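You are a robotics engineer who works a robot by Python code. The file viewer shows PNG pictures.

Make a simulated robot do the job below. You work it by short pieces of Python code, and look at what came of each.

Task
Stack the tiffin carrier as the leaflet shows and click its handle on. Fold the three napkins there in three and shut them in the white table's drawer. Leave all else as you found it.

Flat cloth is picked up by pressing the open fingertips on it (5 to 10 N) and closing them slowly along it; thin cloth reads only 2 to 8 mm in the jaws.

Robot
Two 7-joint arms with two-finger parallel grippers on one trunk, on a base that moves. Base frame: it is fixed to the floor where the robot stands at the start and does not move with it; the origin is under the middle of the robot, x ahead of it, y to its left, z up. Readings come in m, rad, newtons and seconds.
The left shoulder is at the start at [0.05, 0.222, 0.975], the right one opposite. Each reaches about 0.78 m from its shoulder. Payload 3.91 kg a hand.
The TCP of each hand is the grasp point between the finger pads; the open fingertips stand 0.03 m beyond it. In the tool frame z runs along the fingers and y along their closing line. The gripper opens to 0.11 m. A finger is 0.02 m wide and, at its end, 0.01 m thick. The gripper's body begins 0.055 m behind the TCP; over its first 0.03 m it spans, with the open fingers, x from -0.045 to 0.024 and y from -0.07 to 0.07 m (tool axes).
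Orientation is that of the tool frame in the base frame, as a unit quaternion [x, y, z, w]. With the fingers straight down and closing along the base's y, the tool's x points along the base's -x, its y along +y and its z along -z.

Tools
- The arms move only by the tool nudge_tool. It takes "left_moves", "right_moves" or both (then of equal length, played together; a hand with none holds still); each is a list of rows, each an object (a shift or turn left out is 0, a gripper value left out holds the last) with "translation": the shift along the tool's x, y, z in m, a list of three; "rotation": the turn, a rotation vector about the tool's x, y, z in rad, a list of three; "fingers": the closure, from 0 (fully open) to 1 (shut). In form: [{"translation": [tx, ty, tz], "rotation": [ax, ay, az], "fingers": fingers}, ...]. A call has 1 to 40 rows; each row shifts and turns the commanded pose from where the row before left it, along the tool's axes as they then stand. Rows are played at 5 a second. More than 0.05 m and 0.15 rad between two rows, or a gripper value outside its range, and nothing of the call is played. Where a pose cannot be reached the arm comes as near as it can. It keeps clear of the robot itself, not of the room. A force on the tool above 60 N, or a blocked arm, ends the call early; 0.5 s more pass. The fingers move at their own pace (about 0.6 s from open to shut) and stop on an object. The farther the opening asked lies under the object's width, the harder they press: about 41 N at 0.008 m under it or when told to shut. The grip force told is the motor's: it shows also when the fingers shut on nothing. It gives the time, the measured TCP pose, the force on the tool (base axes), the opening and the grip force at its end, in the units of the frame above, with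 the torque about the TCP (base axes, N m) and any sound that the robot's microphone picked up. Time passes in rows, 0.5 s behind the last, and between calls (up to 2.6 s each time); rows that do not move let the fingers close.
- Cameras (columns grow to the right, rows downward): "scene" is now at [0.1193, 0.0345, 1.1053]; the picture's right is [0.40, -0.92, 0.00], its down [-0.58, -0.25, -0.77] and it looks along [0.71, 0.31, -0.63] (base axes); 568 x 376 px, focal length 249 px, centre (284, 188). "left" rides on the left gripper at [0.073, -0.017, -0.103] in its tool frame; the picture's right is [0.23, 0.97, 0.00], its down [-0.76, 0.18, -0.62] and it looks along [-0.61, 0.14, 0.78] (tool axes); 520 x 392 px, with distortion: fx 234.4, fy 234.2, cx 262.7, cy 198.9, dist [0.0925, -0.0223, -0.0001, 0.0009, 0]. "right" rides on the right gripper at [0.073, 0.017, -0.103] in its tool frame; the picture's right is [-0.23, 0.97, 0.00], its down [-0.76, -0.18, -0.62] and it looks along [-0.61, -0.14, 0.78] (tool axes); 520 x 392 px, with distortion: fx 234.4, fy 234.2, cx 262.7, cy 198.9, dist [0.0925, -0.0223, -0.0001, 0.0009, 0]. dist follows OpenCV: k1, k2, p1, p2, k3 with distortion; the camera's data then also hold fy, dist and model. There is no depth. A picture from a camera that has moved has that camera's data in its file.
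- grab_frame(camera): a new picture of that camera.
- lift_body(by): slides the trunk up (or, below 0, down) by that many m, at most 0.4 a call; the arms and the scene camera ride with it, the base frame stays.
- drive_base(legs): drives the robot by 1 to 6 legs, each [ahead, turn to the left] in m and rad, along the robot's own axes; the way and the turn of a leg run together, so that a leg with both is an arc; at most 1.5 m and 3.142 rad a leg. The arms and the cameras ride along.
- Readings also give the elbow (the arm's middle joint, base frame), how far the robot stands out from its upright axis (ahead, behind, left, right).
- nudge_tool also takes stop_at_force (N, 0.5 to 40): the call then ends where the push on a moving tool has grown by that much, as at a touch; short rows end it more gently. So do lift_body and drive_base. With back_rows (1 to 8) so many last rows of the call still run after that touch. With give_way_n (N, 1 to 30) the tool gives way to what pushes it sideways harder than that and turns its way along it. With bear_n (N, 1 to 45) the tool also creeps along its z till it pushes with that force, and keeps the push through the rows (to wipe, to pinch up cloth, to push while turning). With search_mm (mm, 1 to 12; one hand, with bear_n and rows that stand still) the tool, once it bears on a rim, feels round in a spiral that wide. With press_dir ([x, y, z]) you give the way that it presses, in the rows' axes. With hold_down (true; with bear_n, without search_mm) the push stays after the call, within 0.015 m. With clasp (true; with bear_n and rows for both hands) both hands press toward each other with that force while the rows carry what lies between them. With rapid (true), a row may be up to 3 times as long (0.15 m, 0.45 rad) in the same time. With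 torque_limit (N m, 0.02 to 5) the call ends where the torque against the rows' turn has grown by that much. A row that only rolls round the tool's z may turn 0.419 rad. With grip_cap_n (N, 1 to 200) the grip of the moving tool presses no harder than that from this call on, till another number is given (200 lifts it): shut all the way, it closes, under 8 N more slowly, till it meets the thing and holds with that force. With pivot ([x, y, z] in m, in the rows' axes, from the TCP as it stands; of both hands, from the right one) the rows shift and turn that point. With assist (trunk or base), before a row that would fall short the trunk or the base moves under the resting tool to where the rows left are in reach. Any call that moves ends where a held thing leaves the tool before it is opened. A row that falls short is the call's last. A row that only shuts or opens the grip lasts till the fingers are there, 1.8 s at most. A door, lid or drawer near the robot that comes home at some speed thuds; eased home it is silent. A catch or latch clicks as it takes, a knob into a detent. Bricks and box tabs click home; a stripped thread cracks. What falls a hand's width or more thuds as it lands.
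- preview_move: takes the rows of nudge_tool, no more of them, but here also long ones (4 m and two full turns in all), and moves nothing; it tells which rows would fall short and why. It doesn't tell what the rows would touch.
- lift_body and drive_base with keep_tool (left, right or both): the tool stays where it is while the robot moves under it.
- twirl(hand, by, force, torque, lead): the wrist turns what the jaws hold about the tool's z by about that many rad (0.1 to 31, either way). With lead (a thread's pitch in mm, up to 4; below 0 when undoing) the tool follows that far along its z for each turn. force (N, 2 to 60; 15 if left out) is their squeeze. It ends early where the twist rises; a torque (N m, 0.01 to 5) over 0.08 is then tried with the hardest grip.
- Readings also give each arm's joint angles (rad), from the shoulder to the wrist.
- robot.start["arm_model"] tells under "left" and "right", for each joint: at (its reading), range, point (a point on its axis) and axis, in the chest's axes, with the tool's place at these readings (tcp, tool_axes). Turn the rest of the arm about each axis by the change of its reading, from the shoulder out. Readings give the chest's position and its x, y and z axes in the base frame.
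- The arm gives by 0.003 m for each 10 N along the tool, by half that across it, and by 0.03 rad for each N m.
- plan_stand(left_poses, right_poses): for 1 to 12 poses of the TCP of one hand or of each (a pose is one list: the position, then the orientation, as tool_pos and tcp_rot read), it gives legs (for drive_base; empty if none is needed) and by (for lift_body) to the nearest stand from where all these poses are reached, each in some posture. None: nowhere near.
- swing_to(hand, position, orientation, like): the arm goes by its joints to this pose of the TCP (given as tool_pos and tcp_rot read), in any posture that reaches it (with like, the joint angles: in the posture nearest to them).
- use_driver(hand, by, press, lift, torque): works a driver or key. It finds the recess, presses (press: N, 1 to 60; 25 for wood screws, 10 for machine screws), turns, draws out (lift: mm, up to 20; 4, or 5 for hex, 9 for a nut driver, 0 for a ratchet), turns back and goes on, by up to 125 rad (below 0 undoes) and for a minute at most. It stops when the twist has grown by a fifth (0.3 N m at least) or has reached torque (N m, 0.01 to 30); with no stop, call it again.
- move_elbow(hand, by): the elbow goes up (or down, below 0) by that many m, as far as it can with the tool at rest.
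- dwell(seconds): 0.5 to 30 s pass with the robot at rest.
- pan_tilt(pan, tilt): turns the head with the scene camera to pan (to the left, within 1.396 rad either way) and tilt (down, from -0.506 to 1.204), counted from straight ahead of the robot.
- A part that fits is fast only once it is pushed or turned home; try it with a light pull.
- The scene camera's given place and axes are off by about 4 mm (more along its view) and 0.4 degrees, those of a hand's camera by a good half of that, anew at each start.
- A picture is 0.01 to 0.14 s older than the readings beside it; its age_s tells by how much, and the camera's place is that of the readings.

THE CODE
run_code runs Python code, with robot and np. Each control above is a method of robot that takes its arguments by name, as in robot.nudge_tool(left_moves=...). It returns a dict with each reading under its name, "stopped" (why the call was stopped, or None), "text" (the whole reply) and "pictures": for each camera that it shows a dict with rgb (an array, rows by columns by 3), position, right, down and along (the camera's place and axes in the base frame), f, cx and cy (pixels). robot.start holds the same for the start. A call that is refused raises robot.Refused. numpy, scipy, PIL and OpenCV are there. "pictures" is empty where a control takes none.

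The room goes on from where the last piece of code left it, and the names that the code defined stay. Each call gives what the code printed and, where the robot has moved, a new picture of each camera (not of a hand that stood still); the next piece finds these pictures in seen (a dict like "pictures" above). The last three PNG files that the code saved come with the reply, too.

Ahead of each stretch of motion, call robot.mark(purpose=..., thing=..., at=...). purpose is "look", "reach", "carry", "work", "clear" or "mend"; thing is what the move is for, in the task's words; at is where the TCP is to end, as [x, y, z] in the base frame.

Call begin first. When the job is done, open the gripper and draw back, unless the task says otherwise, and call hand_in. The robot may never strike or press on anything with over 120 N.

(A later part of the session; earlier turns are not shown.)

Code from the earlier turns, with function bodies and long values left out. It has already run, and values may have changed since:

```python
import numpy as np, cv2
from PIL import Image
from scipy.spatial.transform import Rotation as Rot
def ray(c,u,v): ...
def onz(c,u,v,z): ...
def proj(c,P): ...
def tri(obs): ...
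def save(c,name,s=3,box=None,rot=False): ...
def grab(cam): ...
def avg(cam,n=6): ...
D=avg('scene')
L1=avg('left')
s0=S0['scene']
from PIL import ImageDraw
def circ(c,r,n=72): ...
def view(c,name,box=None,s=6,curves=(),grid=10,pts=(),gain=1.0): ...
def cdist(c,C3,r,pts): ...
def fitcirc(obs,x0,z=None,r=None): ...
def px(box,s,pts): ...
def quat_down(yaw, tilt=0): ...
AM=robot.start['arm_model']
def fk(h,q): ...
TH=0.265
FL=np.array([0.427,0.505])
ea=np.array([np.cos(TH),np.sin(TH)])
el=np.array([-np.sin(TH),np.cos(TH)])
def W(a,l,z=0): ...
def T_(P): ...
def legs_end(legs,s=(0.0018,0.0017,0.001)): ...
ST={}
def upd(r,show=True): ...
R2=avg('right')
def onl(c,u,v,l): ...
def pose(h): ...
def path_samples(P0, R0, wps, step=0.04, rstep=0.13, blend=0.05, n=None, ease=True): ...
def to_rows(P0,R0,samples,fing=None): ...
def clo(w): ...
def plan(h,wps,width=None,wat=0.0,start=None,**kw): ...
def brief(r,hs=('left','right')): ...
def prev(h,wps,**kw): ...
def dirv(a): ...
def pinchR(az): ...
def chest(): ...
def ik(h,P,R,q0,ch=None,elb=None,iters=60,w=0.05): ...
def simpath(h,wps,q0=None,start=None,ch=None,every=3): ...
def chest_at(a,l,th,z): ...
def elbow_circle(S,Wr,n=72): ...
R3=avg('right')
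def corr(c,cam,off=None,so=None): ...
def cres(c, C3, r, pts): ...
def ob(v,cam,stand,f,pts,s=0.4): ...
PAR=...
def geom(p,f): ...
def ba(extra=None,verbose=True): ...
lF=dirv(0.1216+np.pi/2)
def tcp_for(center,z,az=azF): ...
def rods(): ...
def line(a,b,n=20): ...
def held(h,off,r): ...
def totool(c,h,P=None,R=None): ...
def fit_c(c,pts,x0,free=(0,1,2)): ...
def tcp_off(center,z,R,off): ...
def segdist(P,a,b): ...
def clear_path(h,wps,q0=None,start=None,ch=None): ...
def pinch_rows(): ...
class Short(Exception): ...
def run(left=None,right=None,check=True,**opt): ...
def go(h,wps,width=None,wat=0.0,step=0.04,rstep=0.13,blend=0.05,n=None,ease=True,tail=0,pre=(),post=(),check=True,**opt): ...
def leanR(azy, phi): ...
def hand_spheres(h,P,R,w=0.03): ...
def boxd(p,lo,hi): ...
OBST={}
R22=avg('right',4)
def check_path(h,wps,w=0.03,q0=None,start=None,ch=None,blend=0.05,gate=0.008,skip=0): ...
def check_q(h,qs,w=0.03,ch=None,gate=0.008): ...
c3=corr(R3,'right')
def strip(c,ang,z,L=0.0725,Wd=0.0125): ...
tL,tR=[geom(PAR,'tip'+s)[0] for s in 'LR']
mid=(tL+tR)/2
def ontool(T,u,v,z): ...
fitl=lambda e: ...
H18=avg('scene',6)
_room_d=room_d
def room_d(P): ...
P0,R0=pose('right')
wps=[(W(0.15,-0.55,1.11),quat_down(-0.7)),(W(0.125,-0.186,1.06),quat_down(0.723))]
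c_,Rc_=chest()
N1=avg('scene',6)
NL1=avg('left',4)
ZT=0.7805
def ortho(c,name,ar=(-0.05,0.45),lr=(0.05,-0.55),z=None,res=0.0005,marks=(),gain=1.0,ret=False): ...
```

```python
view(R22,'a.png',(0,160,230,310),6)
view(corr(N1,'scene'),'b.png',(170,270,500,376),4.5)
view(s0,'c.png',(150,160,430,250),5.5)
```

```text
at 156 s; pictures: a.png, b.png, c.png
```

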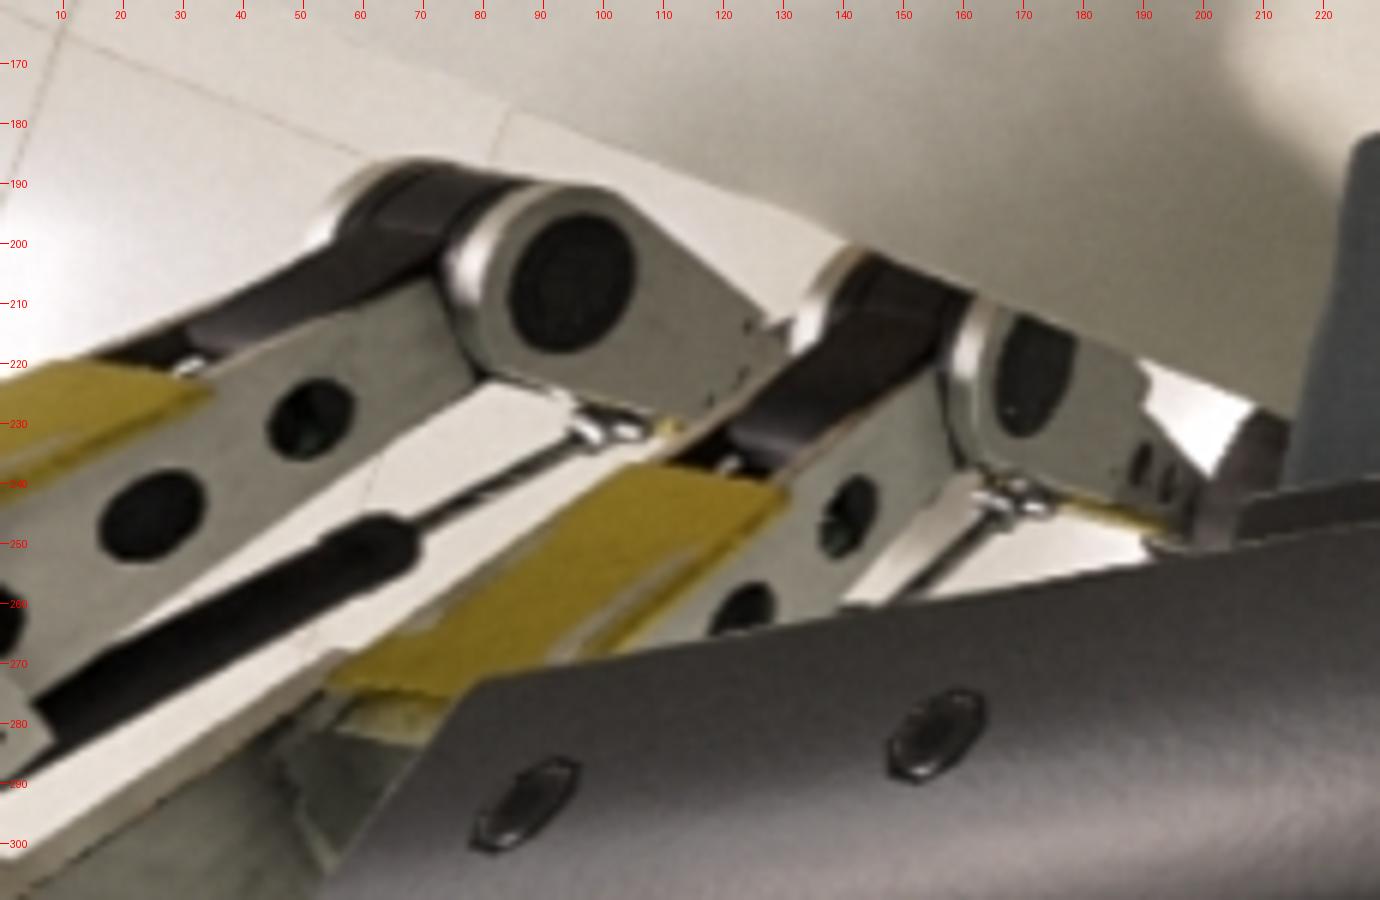

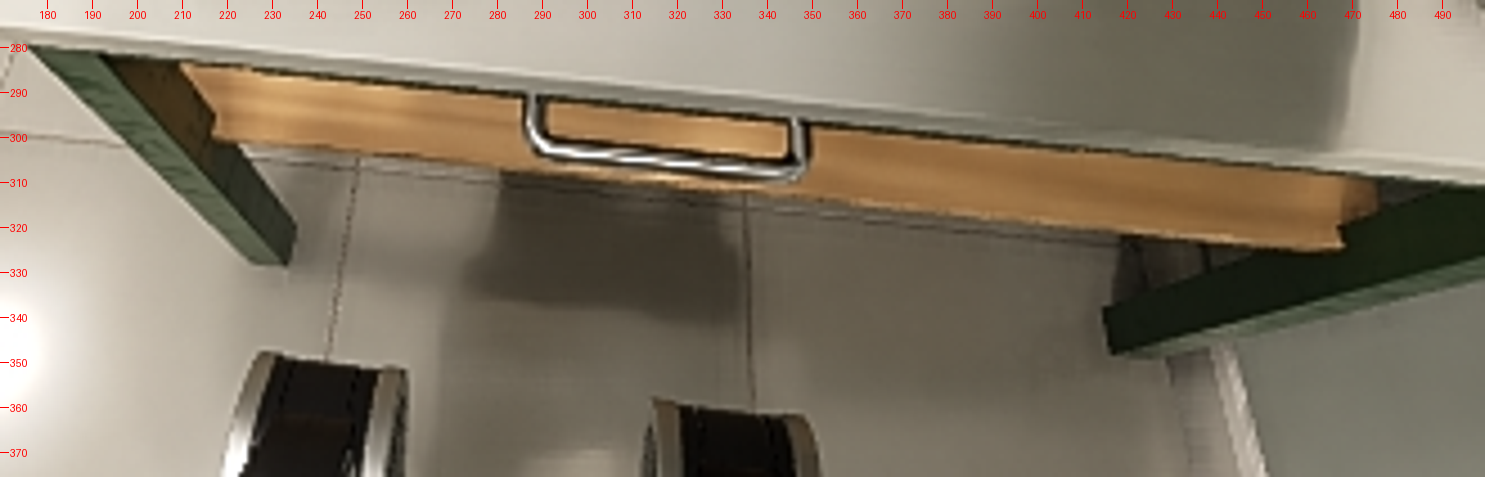

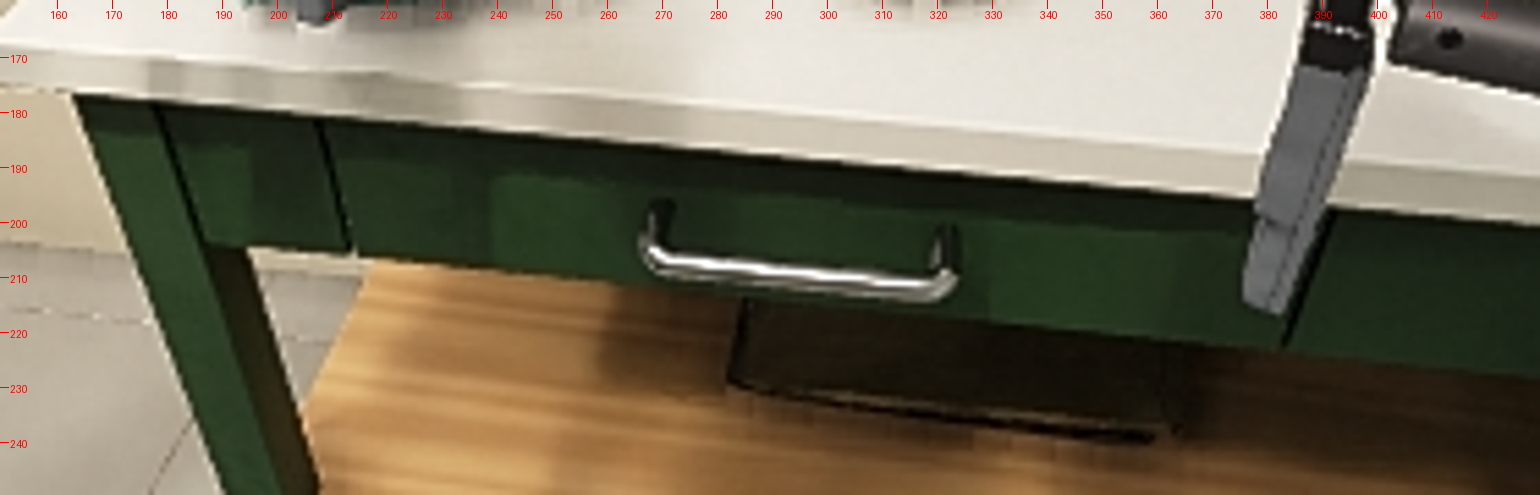

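```python
cs0=corr(s0,'scene',so=PAR['st0']); cD=corr(D,'scene',so=PAR['st0']); cN=corr(N1,'scene')
bs=(150,160);bn=(170,270)
for nm,a_,b_ in (('bar L',(655,255),(540,146)),('bar R',(942,290),(797,170))):
    P,e=tri([(cs0,*px(bs,5.5,[a_])[0]),(cN,*px(bn,4.5,[b_])[0])]); print(nm,T_(P).round(4),e)
def ona(c,u,v,a):
    o,d=ray(c,u,v); t=(a-T_(o)[0])/(d[:2]@ea); return T_(o+t*d)
for nm,a_,b_ in (('front BL',(352,255),(171,261)),('front BR',(1285,348),(320,247))):
    P,e=tri([(cs0,*px(bs,5.5,[a_])[0]),(cD,*b_)]); print(nm,T_(P).round(4),e)
print('post roots',[ona(cs0,*p,0.04).round(3) for p in px(bs,5.5,[(662,207),(948,232)])])
print('edge',[T_(onz(cN,*p,ZT)).round(4) for p in [(146.5,273),(300,290),(500,309)]], 'underside',ona(cs0,*px(bs,5.5,[(700,150)])[0],0.006))
# knees: bring R22's camera into the present robot frame
c22=corr(R22,'right'); ctr=np.array([*ST['chest position'][:2],0]); Rz=Rot.from_euler('z',-0.214)
c22r=dict(c22); c22r.update(position=Rz.apply(c22['position']-ctr)+ctr,right=Rz.apply(c22['right']),down=Rz.apply(c22['down']),along=Rz.apply(c22['along']))
P,e=tri([(c22r,*px((0,160),6,[(575,285)])[0]),(cN,*px(bn,4.5,[(400,445)])[0])]); print('left knee hub',T_(P),e)
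P,e=tri([(c22r,*px((0,160),6,[(420,160)])[0]),(cN,*px(bn,4.5,[(275,352)])[0])]); print('left knee front',T_(P),e)
```

```text
bar L [ 1.000e-04 -2.812e-01  6.996e-01] [array([-0.1,  0. ]), array([ 0.1, -0. ])]
bar R [ 0.0032 -0.4039  0.693 ] [array([-0.4,  0.1]), array([ 0.4, -0.1])]
front BL [ 0.0425 -0.1168  0.6368] [array([-0.4,  0. ]), array([ 0.4, -0.1])]
front BR [ 0.0376 -0.5655  0.6443] [array([0.8, 0.4]), array([-0.7, -0.2])]
post roots [array([ 0.04 , -0.277,  0.692]), array([ 0.04 , -0.406,  0.694])]
edge [array([0.0055, 0.0021, 0.7805]), array([ 0.0032, -0.2987,  0.7805]), array([ 0.0059, -0.6599,  0.7805])] underside [ 0.006      -0.30097584  0.75559297]
left knee hub [-0.11827668 -0.21476453  0.45792814] [array([-0.3, -2.1]), array([0.2, 2.8])]
left knee front [-0.07544875 -0.13068444  0.46093621] [array([-0. , -0.3]), array([-0. ,  0.4])]
at 156 s; pictures: none, as the robot has not moved
```

```python
view(N1,'a.png',(205,95,370,155),10)
view(NL1,'b.png',(0,160,220,235),7.5,gain=1.3)
view(R3,'c.png',(160,195,335,260),9,gain=1.3)
```

```text
at 156 s; pictures: a.png, b.png, c.png
```

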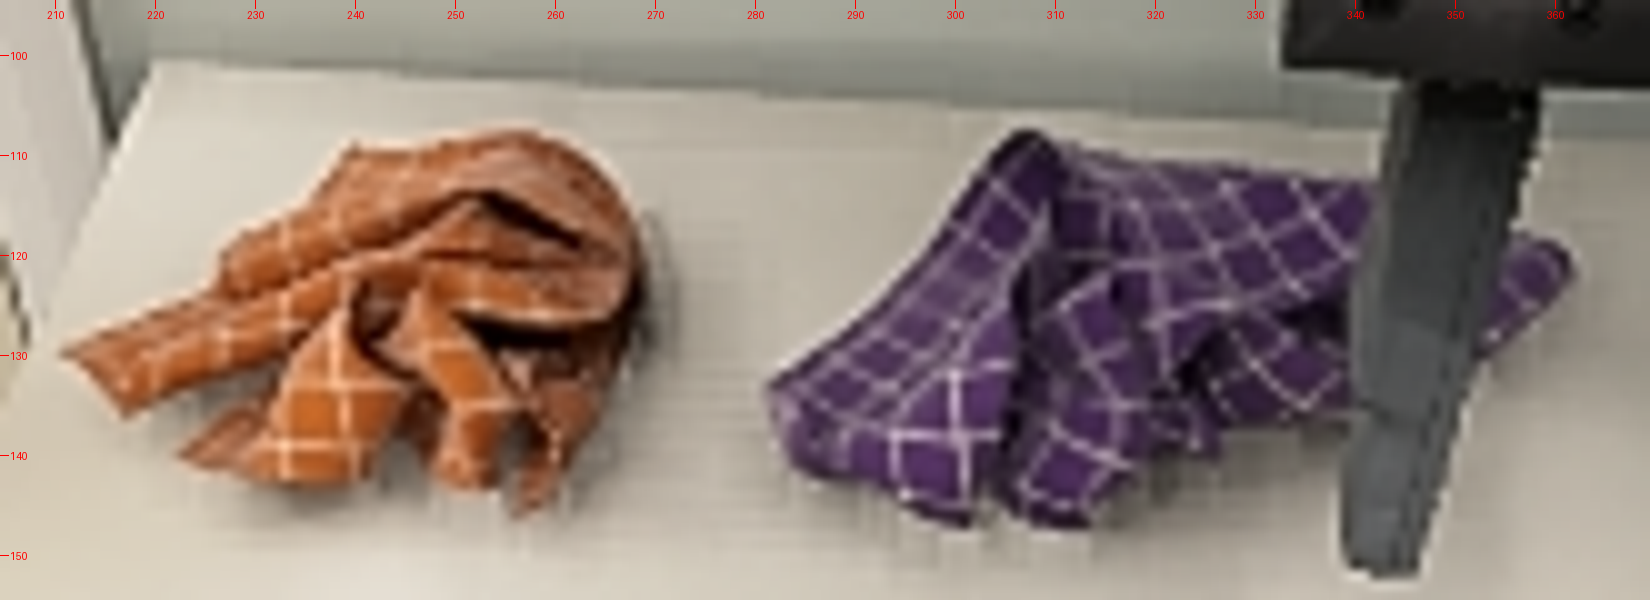

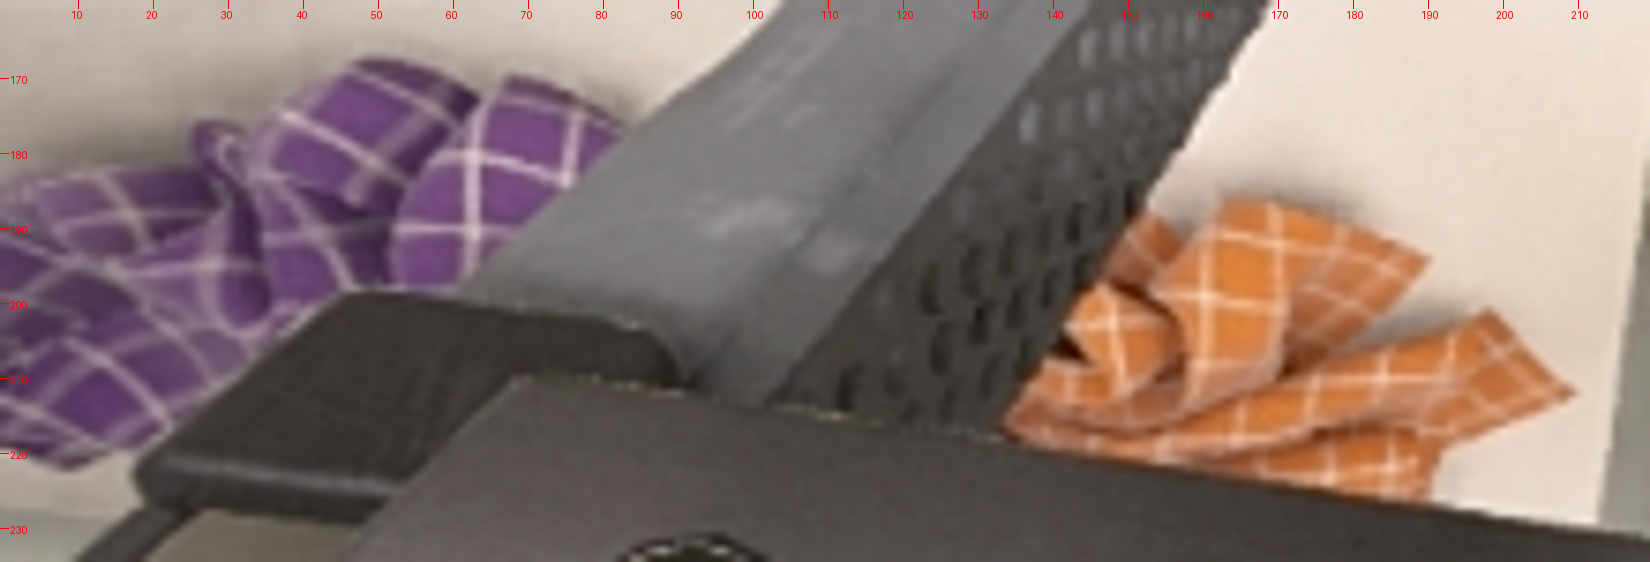

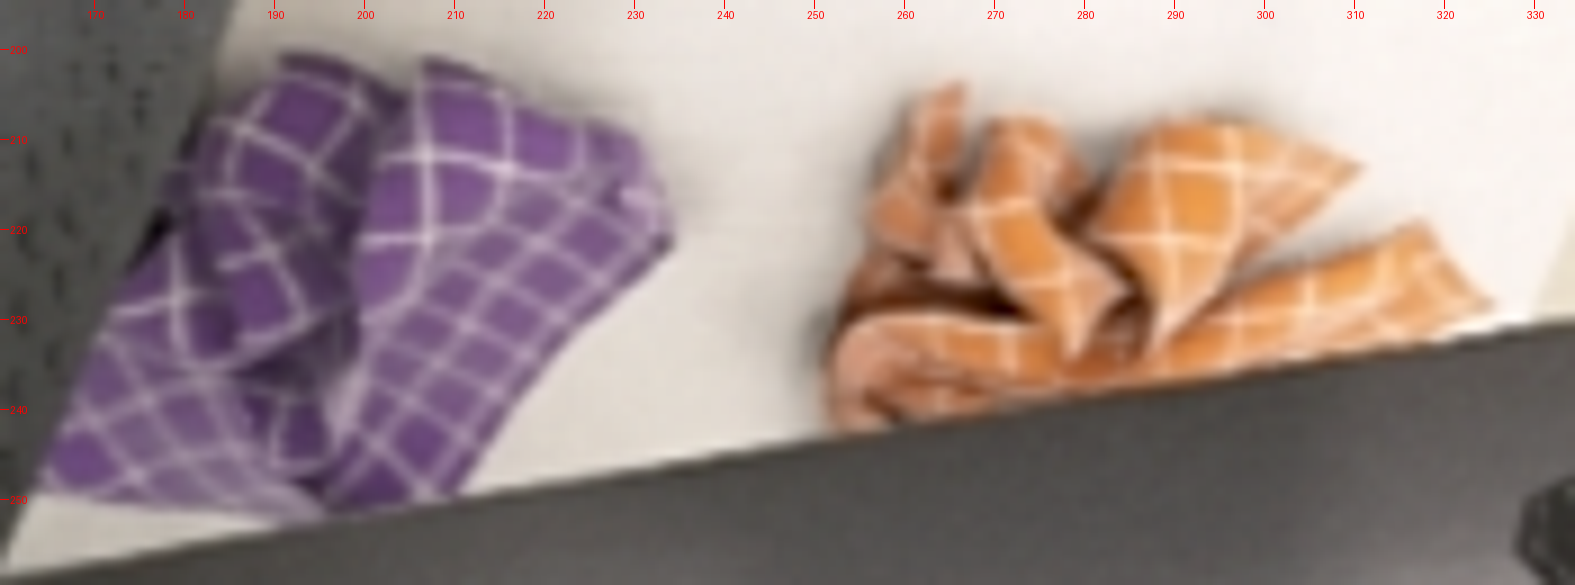

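```python
def go2(wl,wr,widths=(None,None),wat=0.0,step=0.04,rstep=0.13,blend=0.05,n=None,tail=0,pre=((),()),post=((),()),ease=True,check=True,**opt):
    hs=('left','right'); ws=(wl,wr)
    if n is None: n=max(len(plan(h,w,step=step,rstep=rstep,blend=blend,ease=ease)) for h,w in zip(hs,ws))
    rows=[list(pre[i])+plan(h,w,widths[i],wat,step=step,rstep=rstep,blend=blend,n=n,ease=ease)+[{} for _ in range(tail)]+list(post[i]) for i,(h,w) in enumerate(zip(hs,ws))]
    assert len(rows[0])<=40,len(rows[0])
    return run(left=rows[0],right=rows[1],check=check,**opt)
def topR(az,phi):  # camera on the far/top side, fingers leaning towards table direction az
    return quat_down(TH+az+np.pi)*Rot.from_euler('y',phi)
def yawT(y): return quat_down(TH+y)
print([T_(onz(cN,*p,ZT+0.005)).round(3) for p in ((222,140),(210,130),(256,146),(302,147),(312,147),(281,134),(362,121))])
wl=[(W(0.24,0.0,1.02),yawT(1.57)*Rot.from_euler('y',0.25)),(W(0.37,-0.07,0.93),topR(0,0.55))]
wr=[(W(0.22,-0.37,1.0),yawT(-1.45)*Rot.from_euler('y',0.25)),(W(0.39,-0.35,0.93),topR(0.25,0.62))]
check_path('left',wl); check_path('right',wr)
robot.mark(purpose="reach",thing="orange and purple napkins",at=W(0.41,-0.33,0.83).round(3).tolist())
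r=go2(wl,wr,widths=(0.05,0.06),rstep=0.14)
NL2=avg('left',5); NR2=avg('right',5); N2=avg('scene',4)
view(NL2,'a.png',(60,0,460,260),4,grid=20); view(NR2,'b.png',(60,0,460,260),4,grid=20,gain=1.3)
```

```text
[array([ 0.397, -0.049,  0.786]), array([ 0.438, -0.002,  0.786]), array([ 0.382, -0.151,  0.786]), array([ 0.391, -0.281,  0.786]), array([ 0.394, -0.31 ,  0.786]), array([ 0.441, -0.216,  0.786]), array([ 0.529, -0.462,  0.785])]
{} n 33 ikerr 0.2513 q [-1.    2.55 -0.    1.63  2.84  0.05  2.98] elbow [0.012 0.104 1.269]
{'shelf': (0.021, 'hand', 26), 'rods': (0.081, 'elbow', 26), 'tiffin': (0.069, 'elbow', 23)} n 31 ikerr 0.0 q [ 1.46  0.32 -1.61  1.17 -2.06  0.97  0.76] elbow [ 0.081 -0.581  1.119]
Traceback (most recent call last):
  File "code71", line 16, in <module>
    r=go2(wl,wr,widths=(0.05,0.06),rstep=0.14)
  File "code71", line 7, in go2
    return run(left=rows[0],right=rows[1],check=check,**opt)
  File "code35", line 9, in run
    if 'every row is in reach' not in p['text']: raise Short('PREVIEW: '+p['text'])
                                                 ^^^^^^^^^^^^^^^^^^^^^^^^^^^^^^^^^^
Short: PREVIEW: left hand would fall short: row 20, 21, 22, 23, 24 (row 20: joint 2, 7 at its end (1 is at the shoulder); short by 0.012 m and 0.105 rad; another posture of the arm reaches the last pose; with assist the robot looks for a place from which the rows are in reach)
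at 156 s; pictures: scene
```

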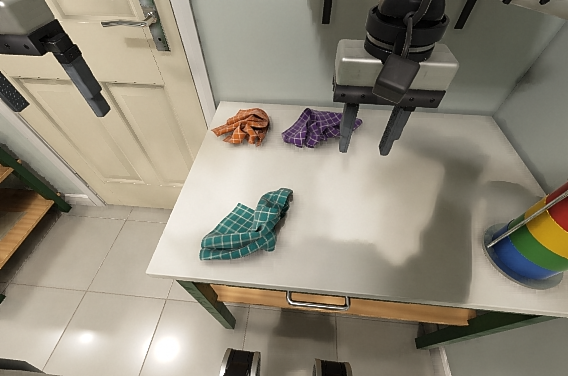

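```python
def sols(h,P,R,elb=None,n=60,ch=None,seed=0):
    rng=np.random.default_rng(seed); lo,hi=np.array(AM[h]['range']).T; out=[]
    for i in range(n):
        q,err,pts=ik(h,P,R,rng.uniform(lo,hi),ch,elb=elb,iters=70)
        if err<1e-3 and (elb is None or np.linalg.norm(pts[3]-elb)<0.12) and all(np.abs(q-o[0]).max()>0.5 for o in out): out.append((q,pts[3]))
    return out
qL=np.array(ST['left_joint angles'])
for nm,P,R,e in (('hover',W(0.37,-0.07,0.93),topR(0,0.55),W(0.04,0.08,1.13)),('lay',W(0.1,-0.15,0.9),yawT(-np.pi/2),W(-0.02,0.15,1.14))):
    for q,e_ in sols('left',P,R,e,n=30): print(nm,q.round(2),T_(e_).round(2))
```

```text
hover [ 1.66  0.62 -1.93  1.36 -1.87  0.9   0.92] [0.05 0.09 1.17]
hover [ 1.46  0.65 -1.59  1.36  1.1  -1.07 -2.31] [0.04 0.1  1.12]
lay [ 1.48  0.75 -1.69  2.11 -1.73  1.45  2.94] [0.02 0.13 1.13]
lay [ 1.45  0.75 -1.66  2.11  1.41 -1.47 -0.2 ] [0.02 0.13 1.12]
at 156 s; pictures: none, as the robot has not moved
```

```python
Pl,Rl=W(0.36,-0.07,0.94),topR(0,0.55)
qh,err,pts=ik('left',Pl,Rl,[1.46,0.65,-1.59,1.36,1.1,-1.07,-2.31]); print(qh.round(2),err)
OBST['table']=((0.005,-0.89,0.6),(0.61,0.003,0.78))
print(check_q('left',np.linspace(qL,qh,13),0.11,gate=None).round(3))
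```

```text
[ 1.47  0.68 -1.59  1.42  1.1  -1.09 -2.28] 4.4033113655449e-10
{'table': (0.078, 'hand', 10)}
[[ 0.127  0.054  1.095 -1.    -0.13   0.184  1.302]
 [ 0.13   0.106  1.087 -0.996 -0.16   0.204  1.278]
 [ 0.131  0.148  1.069 -0.986 -0.181  0.219  1.247]
 [ 0.133  0.175  1.04  -0.974 -0.192  0.229  1.212]
 [ 0.141  0.187  1.006 -0.961 -0.192  0.234  1.176]
 [ 0.156  0.182  0.97  -0.95  -0.181  0.234  1.141]
 [ 0.179  0.163  0.938 -0.94  -0.161  0.229  1.112]
 [ 0.207  0.132  0.913 -0.933 -0.132  0.219  1.089]
 [ 0.238  0.092  0.898 -0.93  -0.098  0.205  1.076]
 [ 0.27   0.049  0.893 -0.927 -0.062  0.186  1.074]
 [ 0.302  0.005  0.898 -0.92  -0.025  0.163  1.082]
 [ 0.332 -0.035  0.914 -0.899  0.008  0.138  1.101]
 [ 0.36  -0.07   0.94  -0.853  0.036  0.109  1.129]]
at 156 s; pictures: none, as the robot has not moved
```

```python
robot.mark(purpose="reach",thing="orange napkin",at=W(0.40,-0.06,0.81).round(3).tolist())
r=brief(robot.swing_to(hand='left',position=Pl.tolist(),orientation=Rl.as_quat().tolist(),like=qh.tolist()),('left',))
robot.mark(purpose="reach",thing="purple napkin",at=W(0.41,-0.33,0.83).round(3).tolist())
check_path('right',wr)
r=go('right',wr,width=0.06,rstep=0.14)
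NL2=avg('left',5); NR2=avg('right',5); N2=avg('scene',4)
view(NL2,'a.png',(60,0,460,260),4,grid=20); view(NR2,'b.png',(60,0,460,260),4,grid=20,gain=1.3)
```

```text
t 159.8 stopped: None
  left pos [0.793  0.531  0.9404] T [ 0.36  -0.071  0.94 ] z-axis [ 0.506  0.138 -0.852] yaw -2.875 F [-1.5, 0.4, -1.2] M [-0.12, -0.36, -0.17] w 0.11 g 0.0 
     elbowT [0.036 0.109 1.123] q [1.454, 0.682, -1.552, 1.426, 1.08, -1.115, -2.286]
  >> stops so far: 1
{'shelf': (0.021, 'hand', 26), 'rods': (0.08, 'elbow', 26), 'tiffin': (0.068, 'elbow', 23)} n 31 ikerr 0.0 q [ 1.46  0.32 -1.62  1.17 -2.05  0.97  0.76] elbow [ 0.081 -0.581  1.118]
t 164.9 stopped: None
  right pos [0.8952 0.2684 0.9301] T [ 0.39  -0.351  0.93 ] z-axis [ 0.503  0.288 -0.814] yaw -2.63 F [-1.9, -0.6, -0.7] M [0.11, -0.11, 0.09] w 0.0597 g 0.1 
     elbowT [ 0.08  -0.582  1.115] q [1.443, 0.319, -1.587, 1.171, -2.07, 0.983, 0.759]
  >> right joints allow a turn about the tool's z of: [2.793, -3.84] | stops so far: 1
at 165 s; pictures: scene, right, left, a.png, b.png
```

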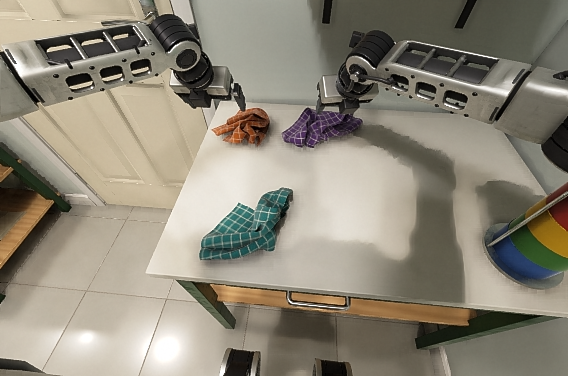

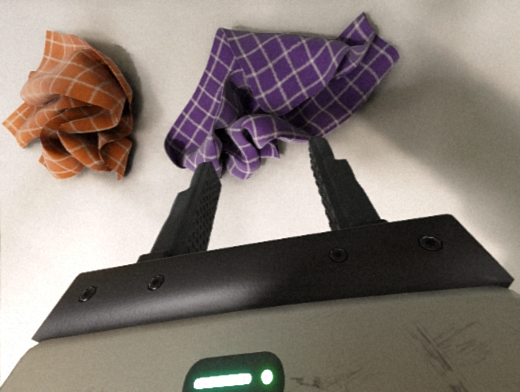

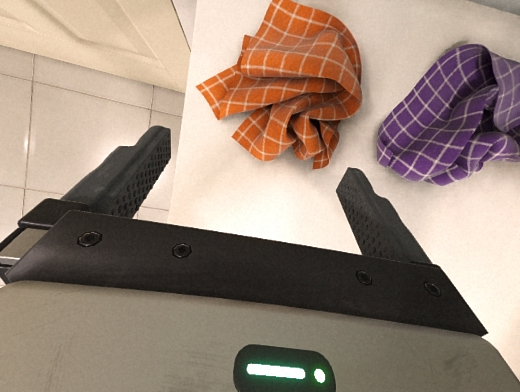

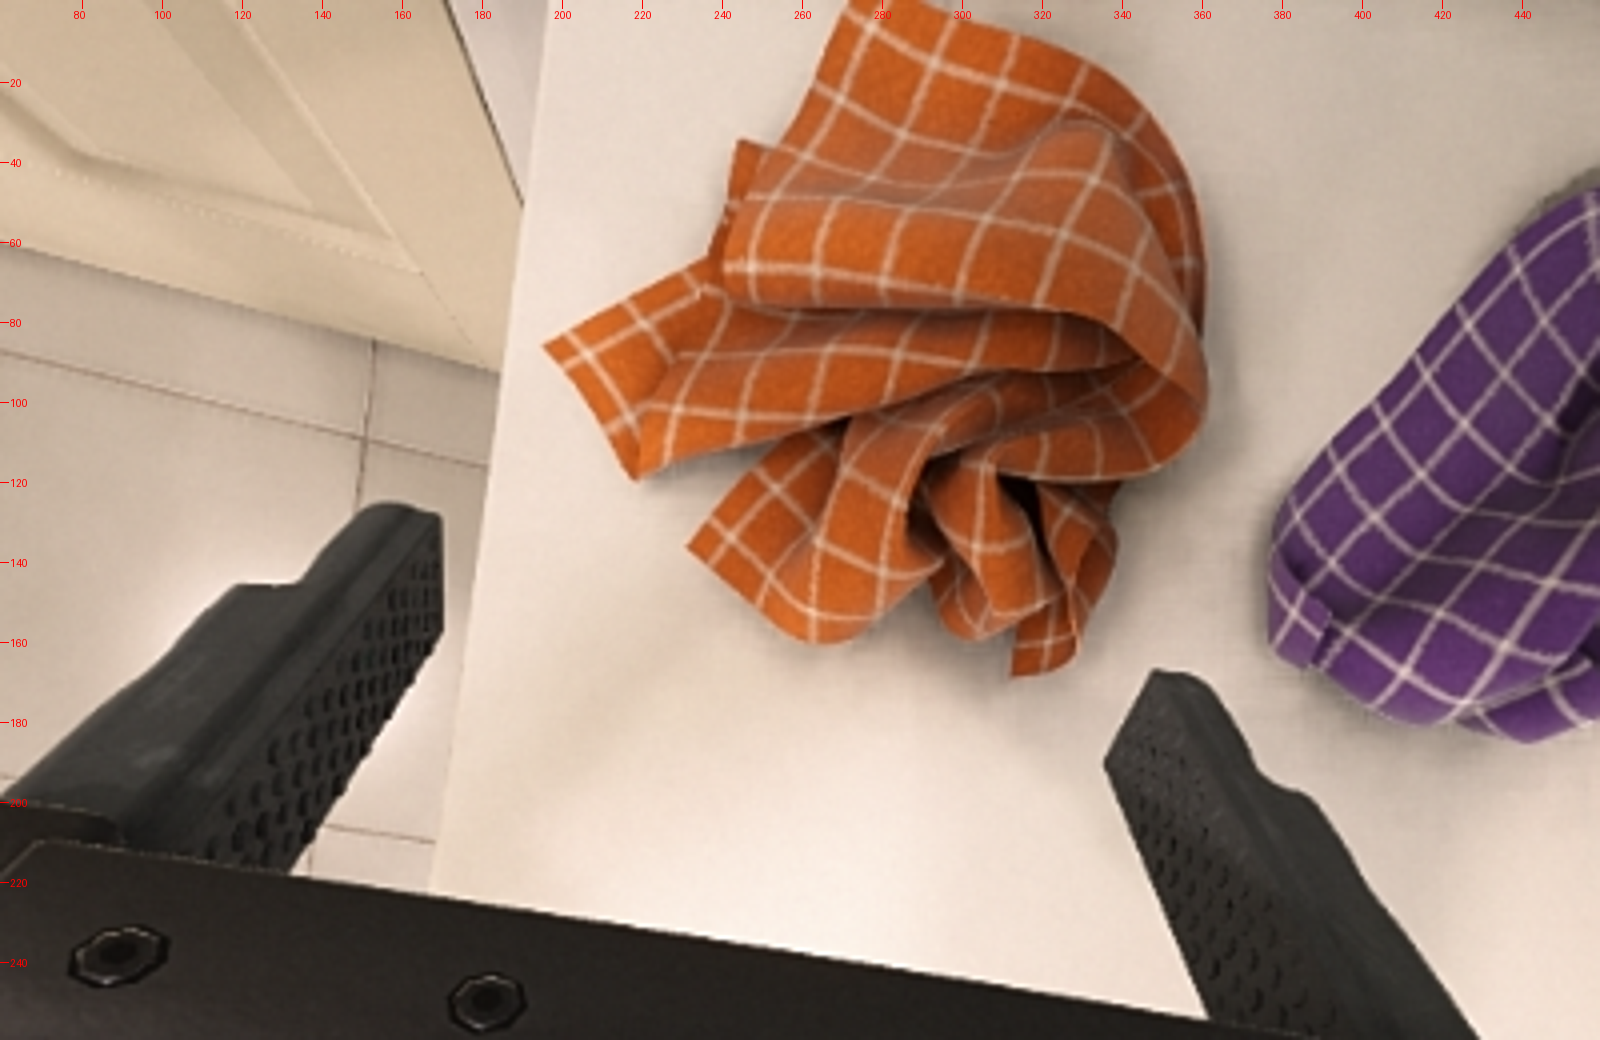

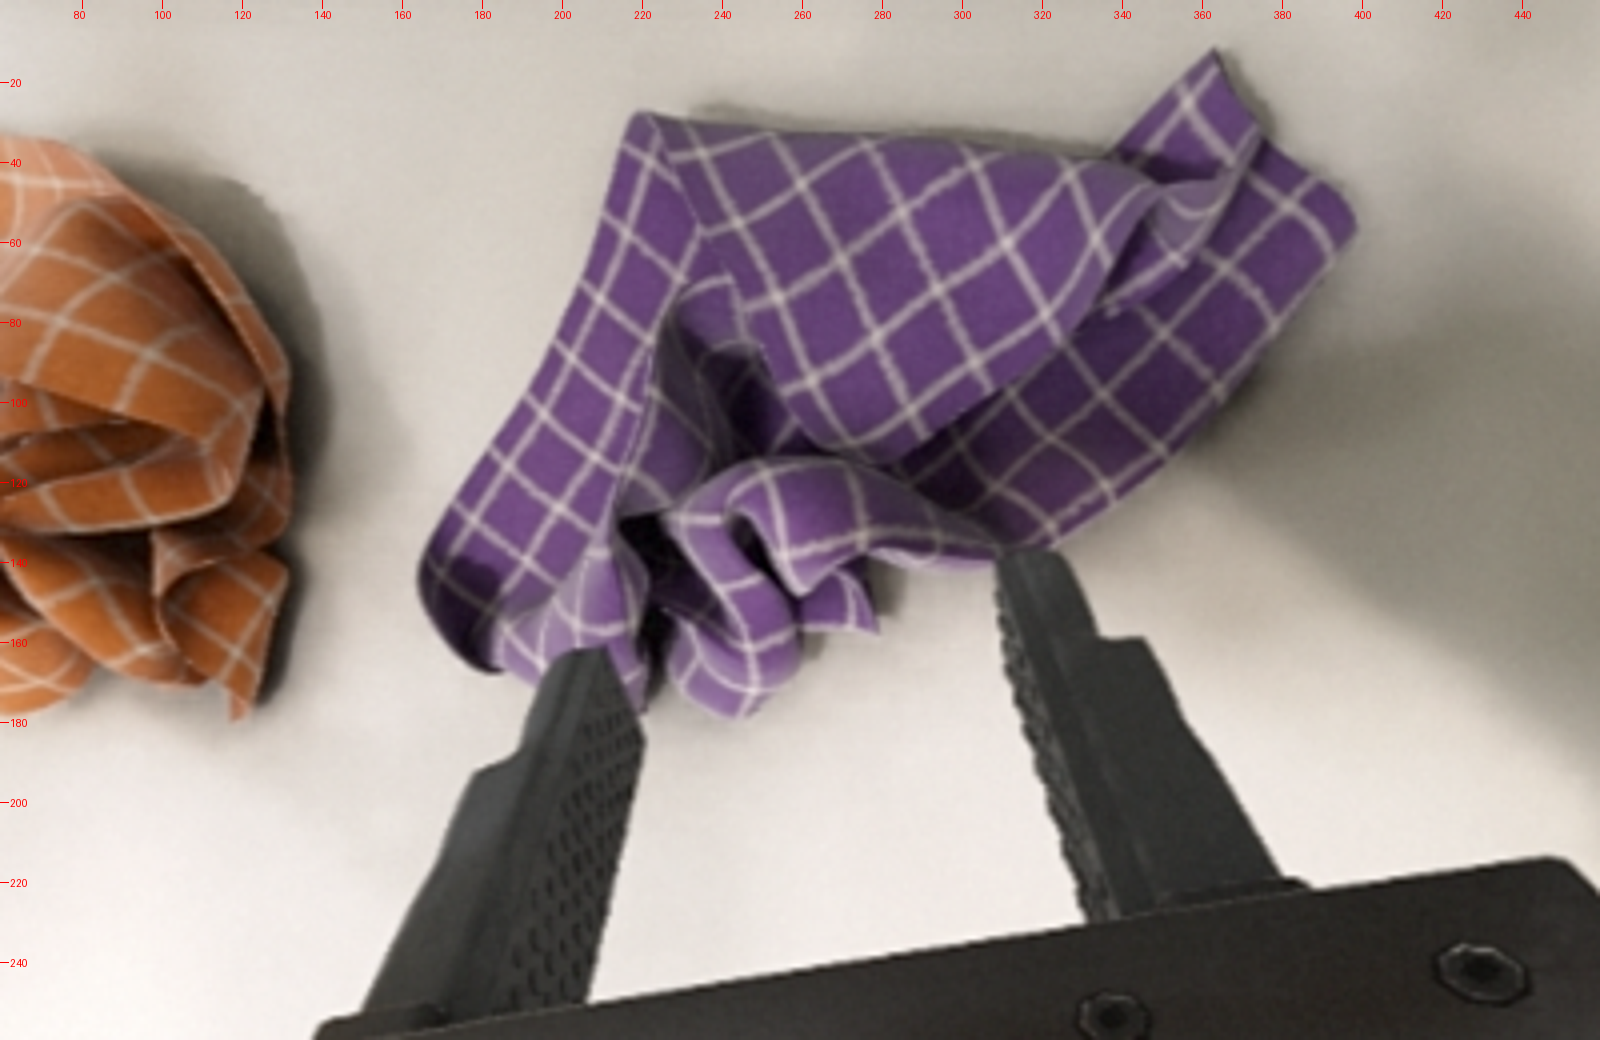

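```python
view(NR2,'a.png',(155,100,315,190),10,gain=1.5)
view(NL2,'b.png',(365,100,520,195),10,gain=1.3)
view(NL2,'c.png',(190,70,350,180),10,gain=1.1)
```

```text
at 165 s; pictures: a.png, b.png, c.png
```

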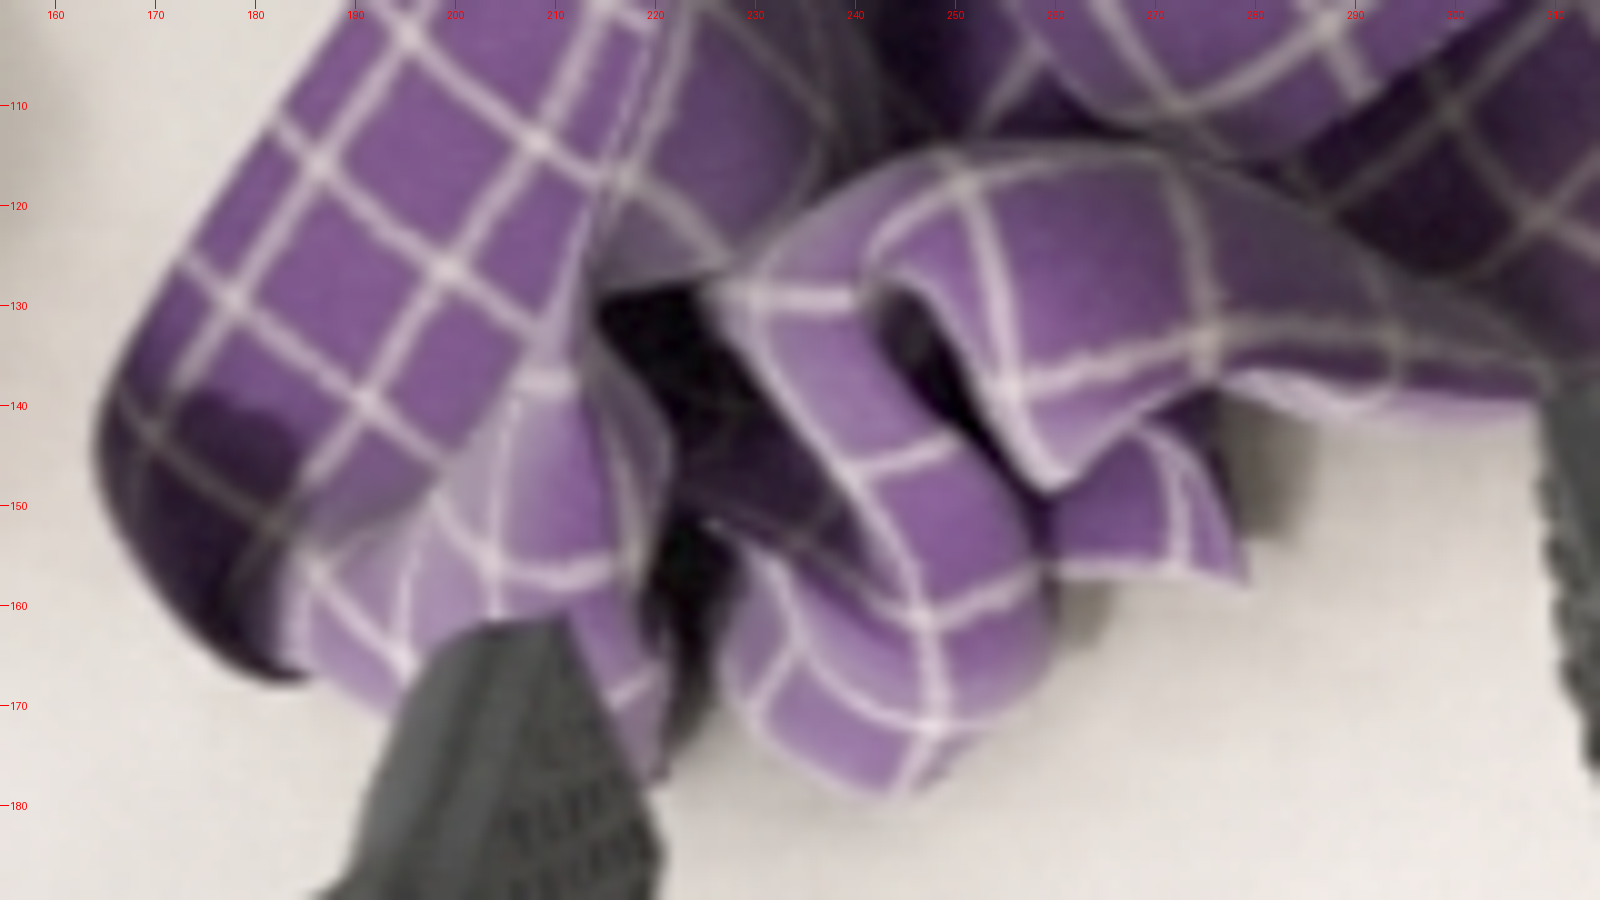

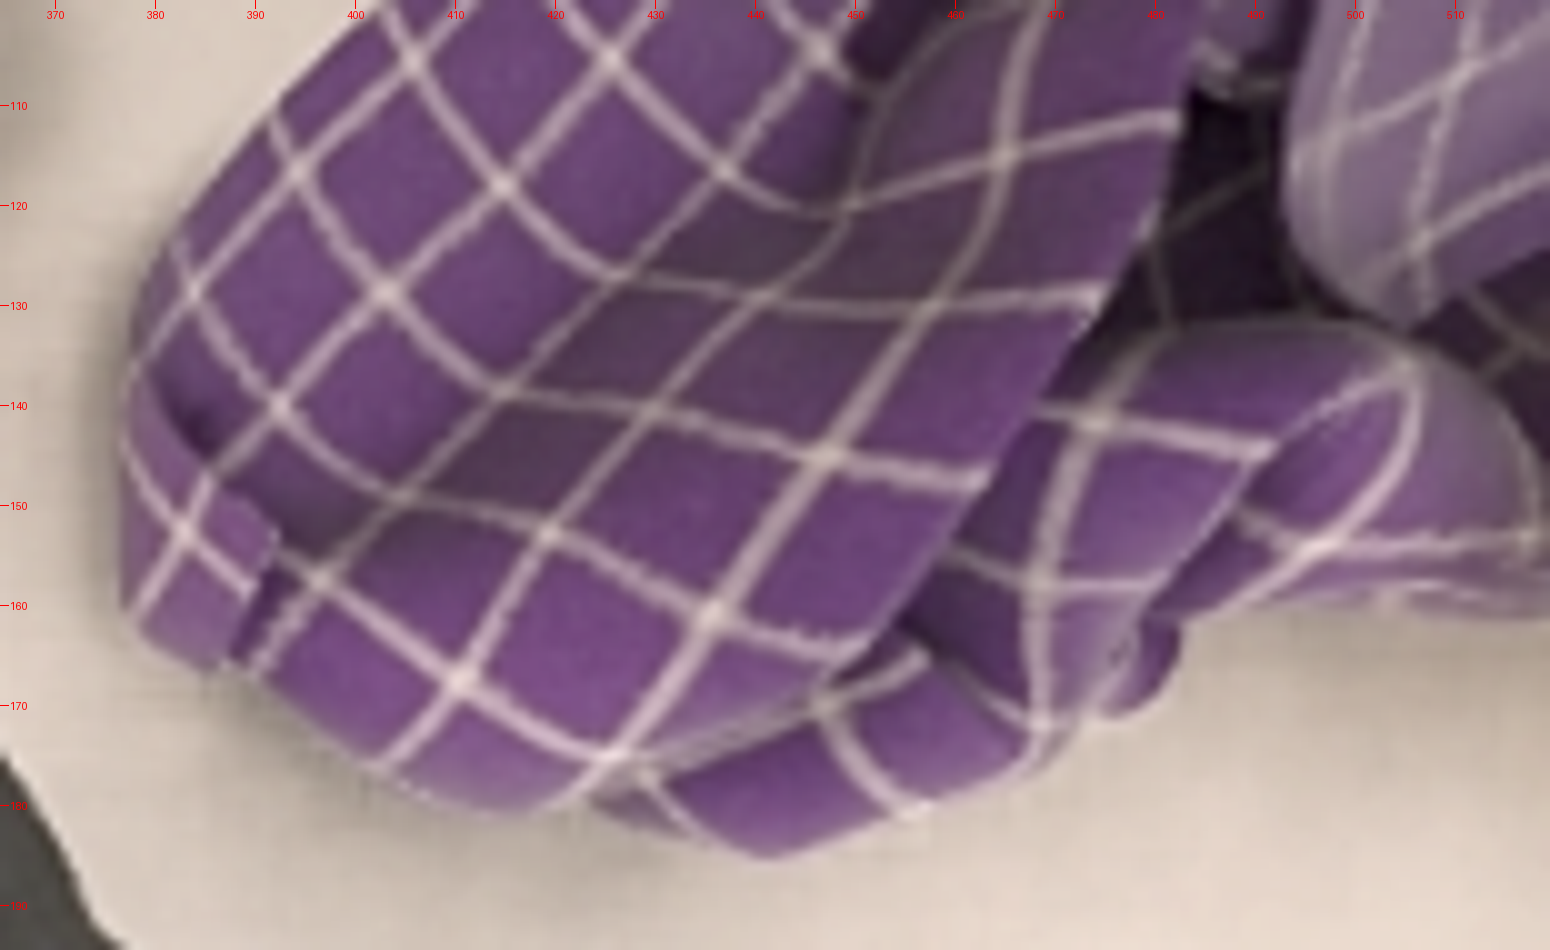

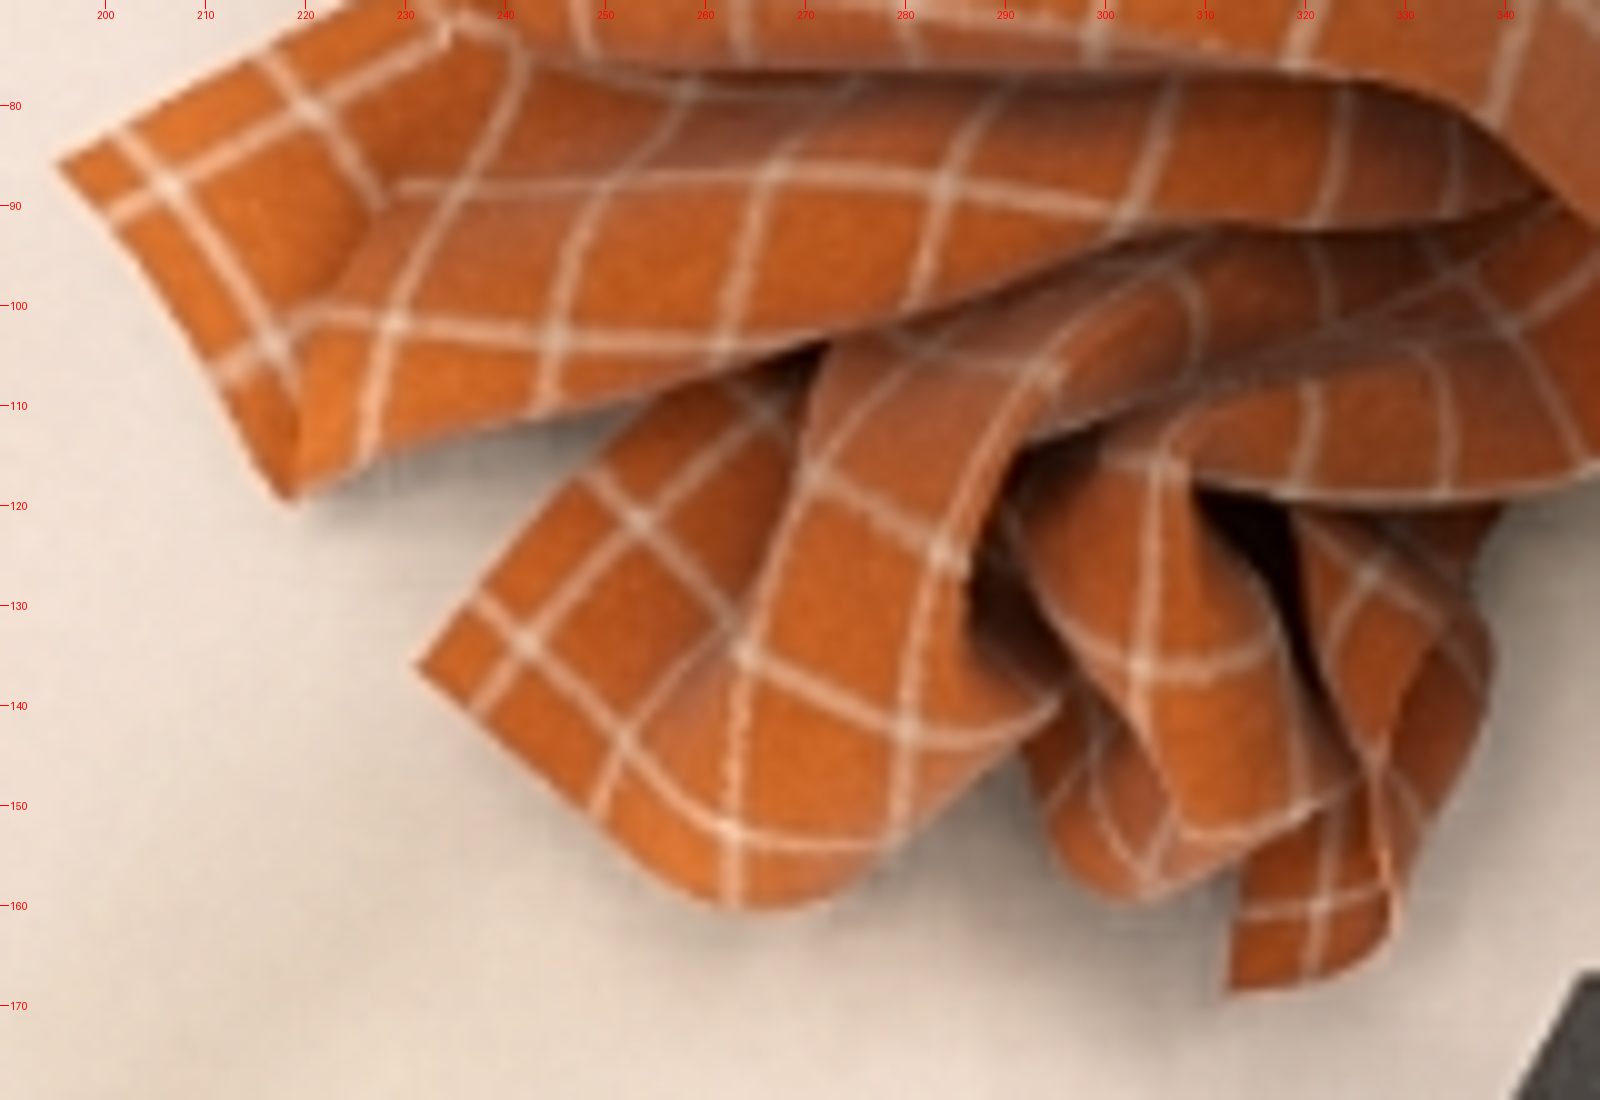

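```python
cl=corr(NL2,'left');cr=corr(NR2,'right');cn=corr(N2,'scene')
def tt(nm,*o):
    P,e=tri(list(o)); print(nm,T_(P).round(4),[x.tolist() for x in e]); return T_(P)
tt('ridge top',(cl,505,136),(cr,250.5,118)); tt('ridge2',(cl,496,154),(cr,255,138.5)); tt('x',(cl,468.3,158),(cr,247,161));tt('x',(cl,468.3,158),(cr,240,146.5)); tt('x2',(cl,468.5,171.5),(cr,247.5,172)); tt('x2',(cl,468.5,171.5),(cr,247,161))
tt('flat',(cl,403,128.5),(cr,191,139.5));tt('flat',(cl,403,128.5),(cr,199,126.5)); 
tt('P3',(cl,383,153),(c3,229,216))
tt('P2',(cr,279,157.5),(cn,326,140)); 
tt('K1',(cl,230.8,136),(cn,222,140),(corr(NL1,'left'),190.5,194),(c3,311,213))
tt('K2',(cl,195,85.5),(cn,210,130),(corr(NL1,'left'),209.5,212))
tt('K3',(cl,312,168.7),(cr,118,179.5),(c3,266,203.5))
tt('K1 ridge',(cl,263,152),(cn,233,139),(corr(NL1,'left'),169,192))
tt('K1 ridge2',(cl,280,143),(corr(NL1,'left'),160.5,199))
ortho(cl,'a.png',(0.33,0.58),(0.03,-0.3),z=ZT+0.003,res=0.0003)
ortho(cr,'b.png',(0.33,0.6),(-0.17,-0.52),z=ZT+0.02,res=0.0003,gain=1.4)
```

```text
ridge top [ 0.4527 -0.3251  0.8326] [[0.1, -0.1], [0.0, 0.2]]
ridge2 [ 0.4352 -0.3292  0.8264] [[0.1, -0.2], [0.0, 0.3]]
x [ 0.4221 -0.3177  0.8092] [[-1.9, 6.1], [-0.7, -6.8]]
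x [ 0.4285 -0.3119  0.8148] [[0.2, -0.5], [0.0, 0.6]]
x2 [ 0.4087 -0.3198  0.8126] [[-1.2, 4.5], [-0.4, -5.0]]
x2 [ 0.4143 -0.3195  0.8126] [[0.1, -0.4], [0.0, 0.5]]
flat [ 0.4451 -0.2458  0.7884] [[-1.8, 5.7], [-1.1, -5.9]]
flat [ 0.4552 -0.2525  0.7789] [[0.1, -0.3], [0.0, 0.3]]
P3 [ 0.42   -0.2297  0.792 ] [[1.9, -0.7], [0.7, -0.6]]
P2 [ 0.4223 -0.35    0.7889] [[-0.7, -0.2], [0.3, 0.1]]
K1 [ 0.4023 -0.0471  0.7795] [[2.4, 0.3], [-0.2, 0.1], [0.7, -0.2], [0.5, 0.5]]
K2 [4.452e-01 2.000e-04 7.809e-01] [[2.3, 1.4], [-0.0, -0.7], [1.1, -0.3]]
K3 [ 0.3858 -0.1514  0.7796] [[1.3, -0.9], [0.8, 0.9], [0.8, -0.0]]
K1 ridge [ 0.3904 -0.0858  0.799 ] [[2.2, 0.5], [-0.1, -0.5], [1.3, -0.4]]
K1 ridge2 [ 0.4016 -0.0989  0.8149] [[1.2, 0.5], [0.7, 0.2]]
at 165 s; pictures: a.png, b.png
```

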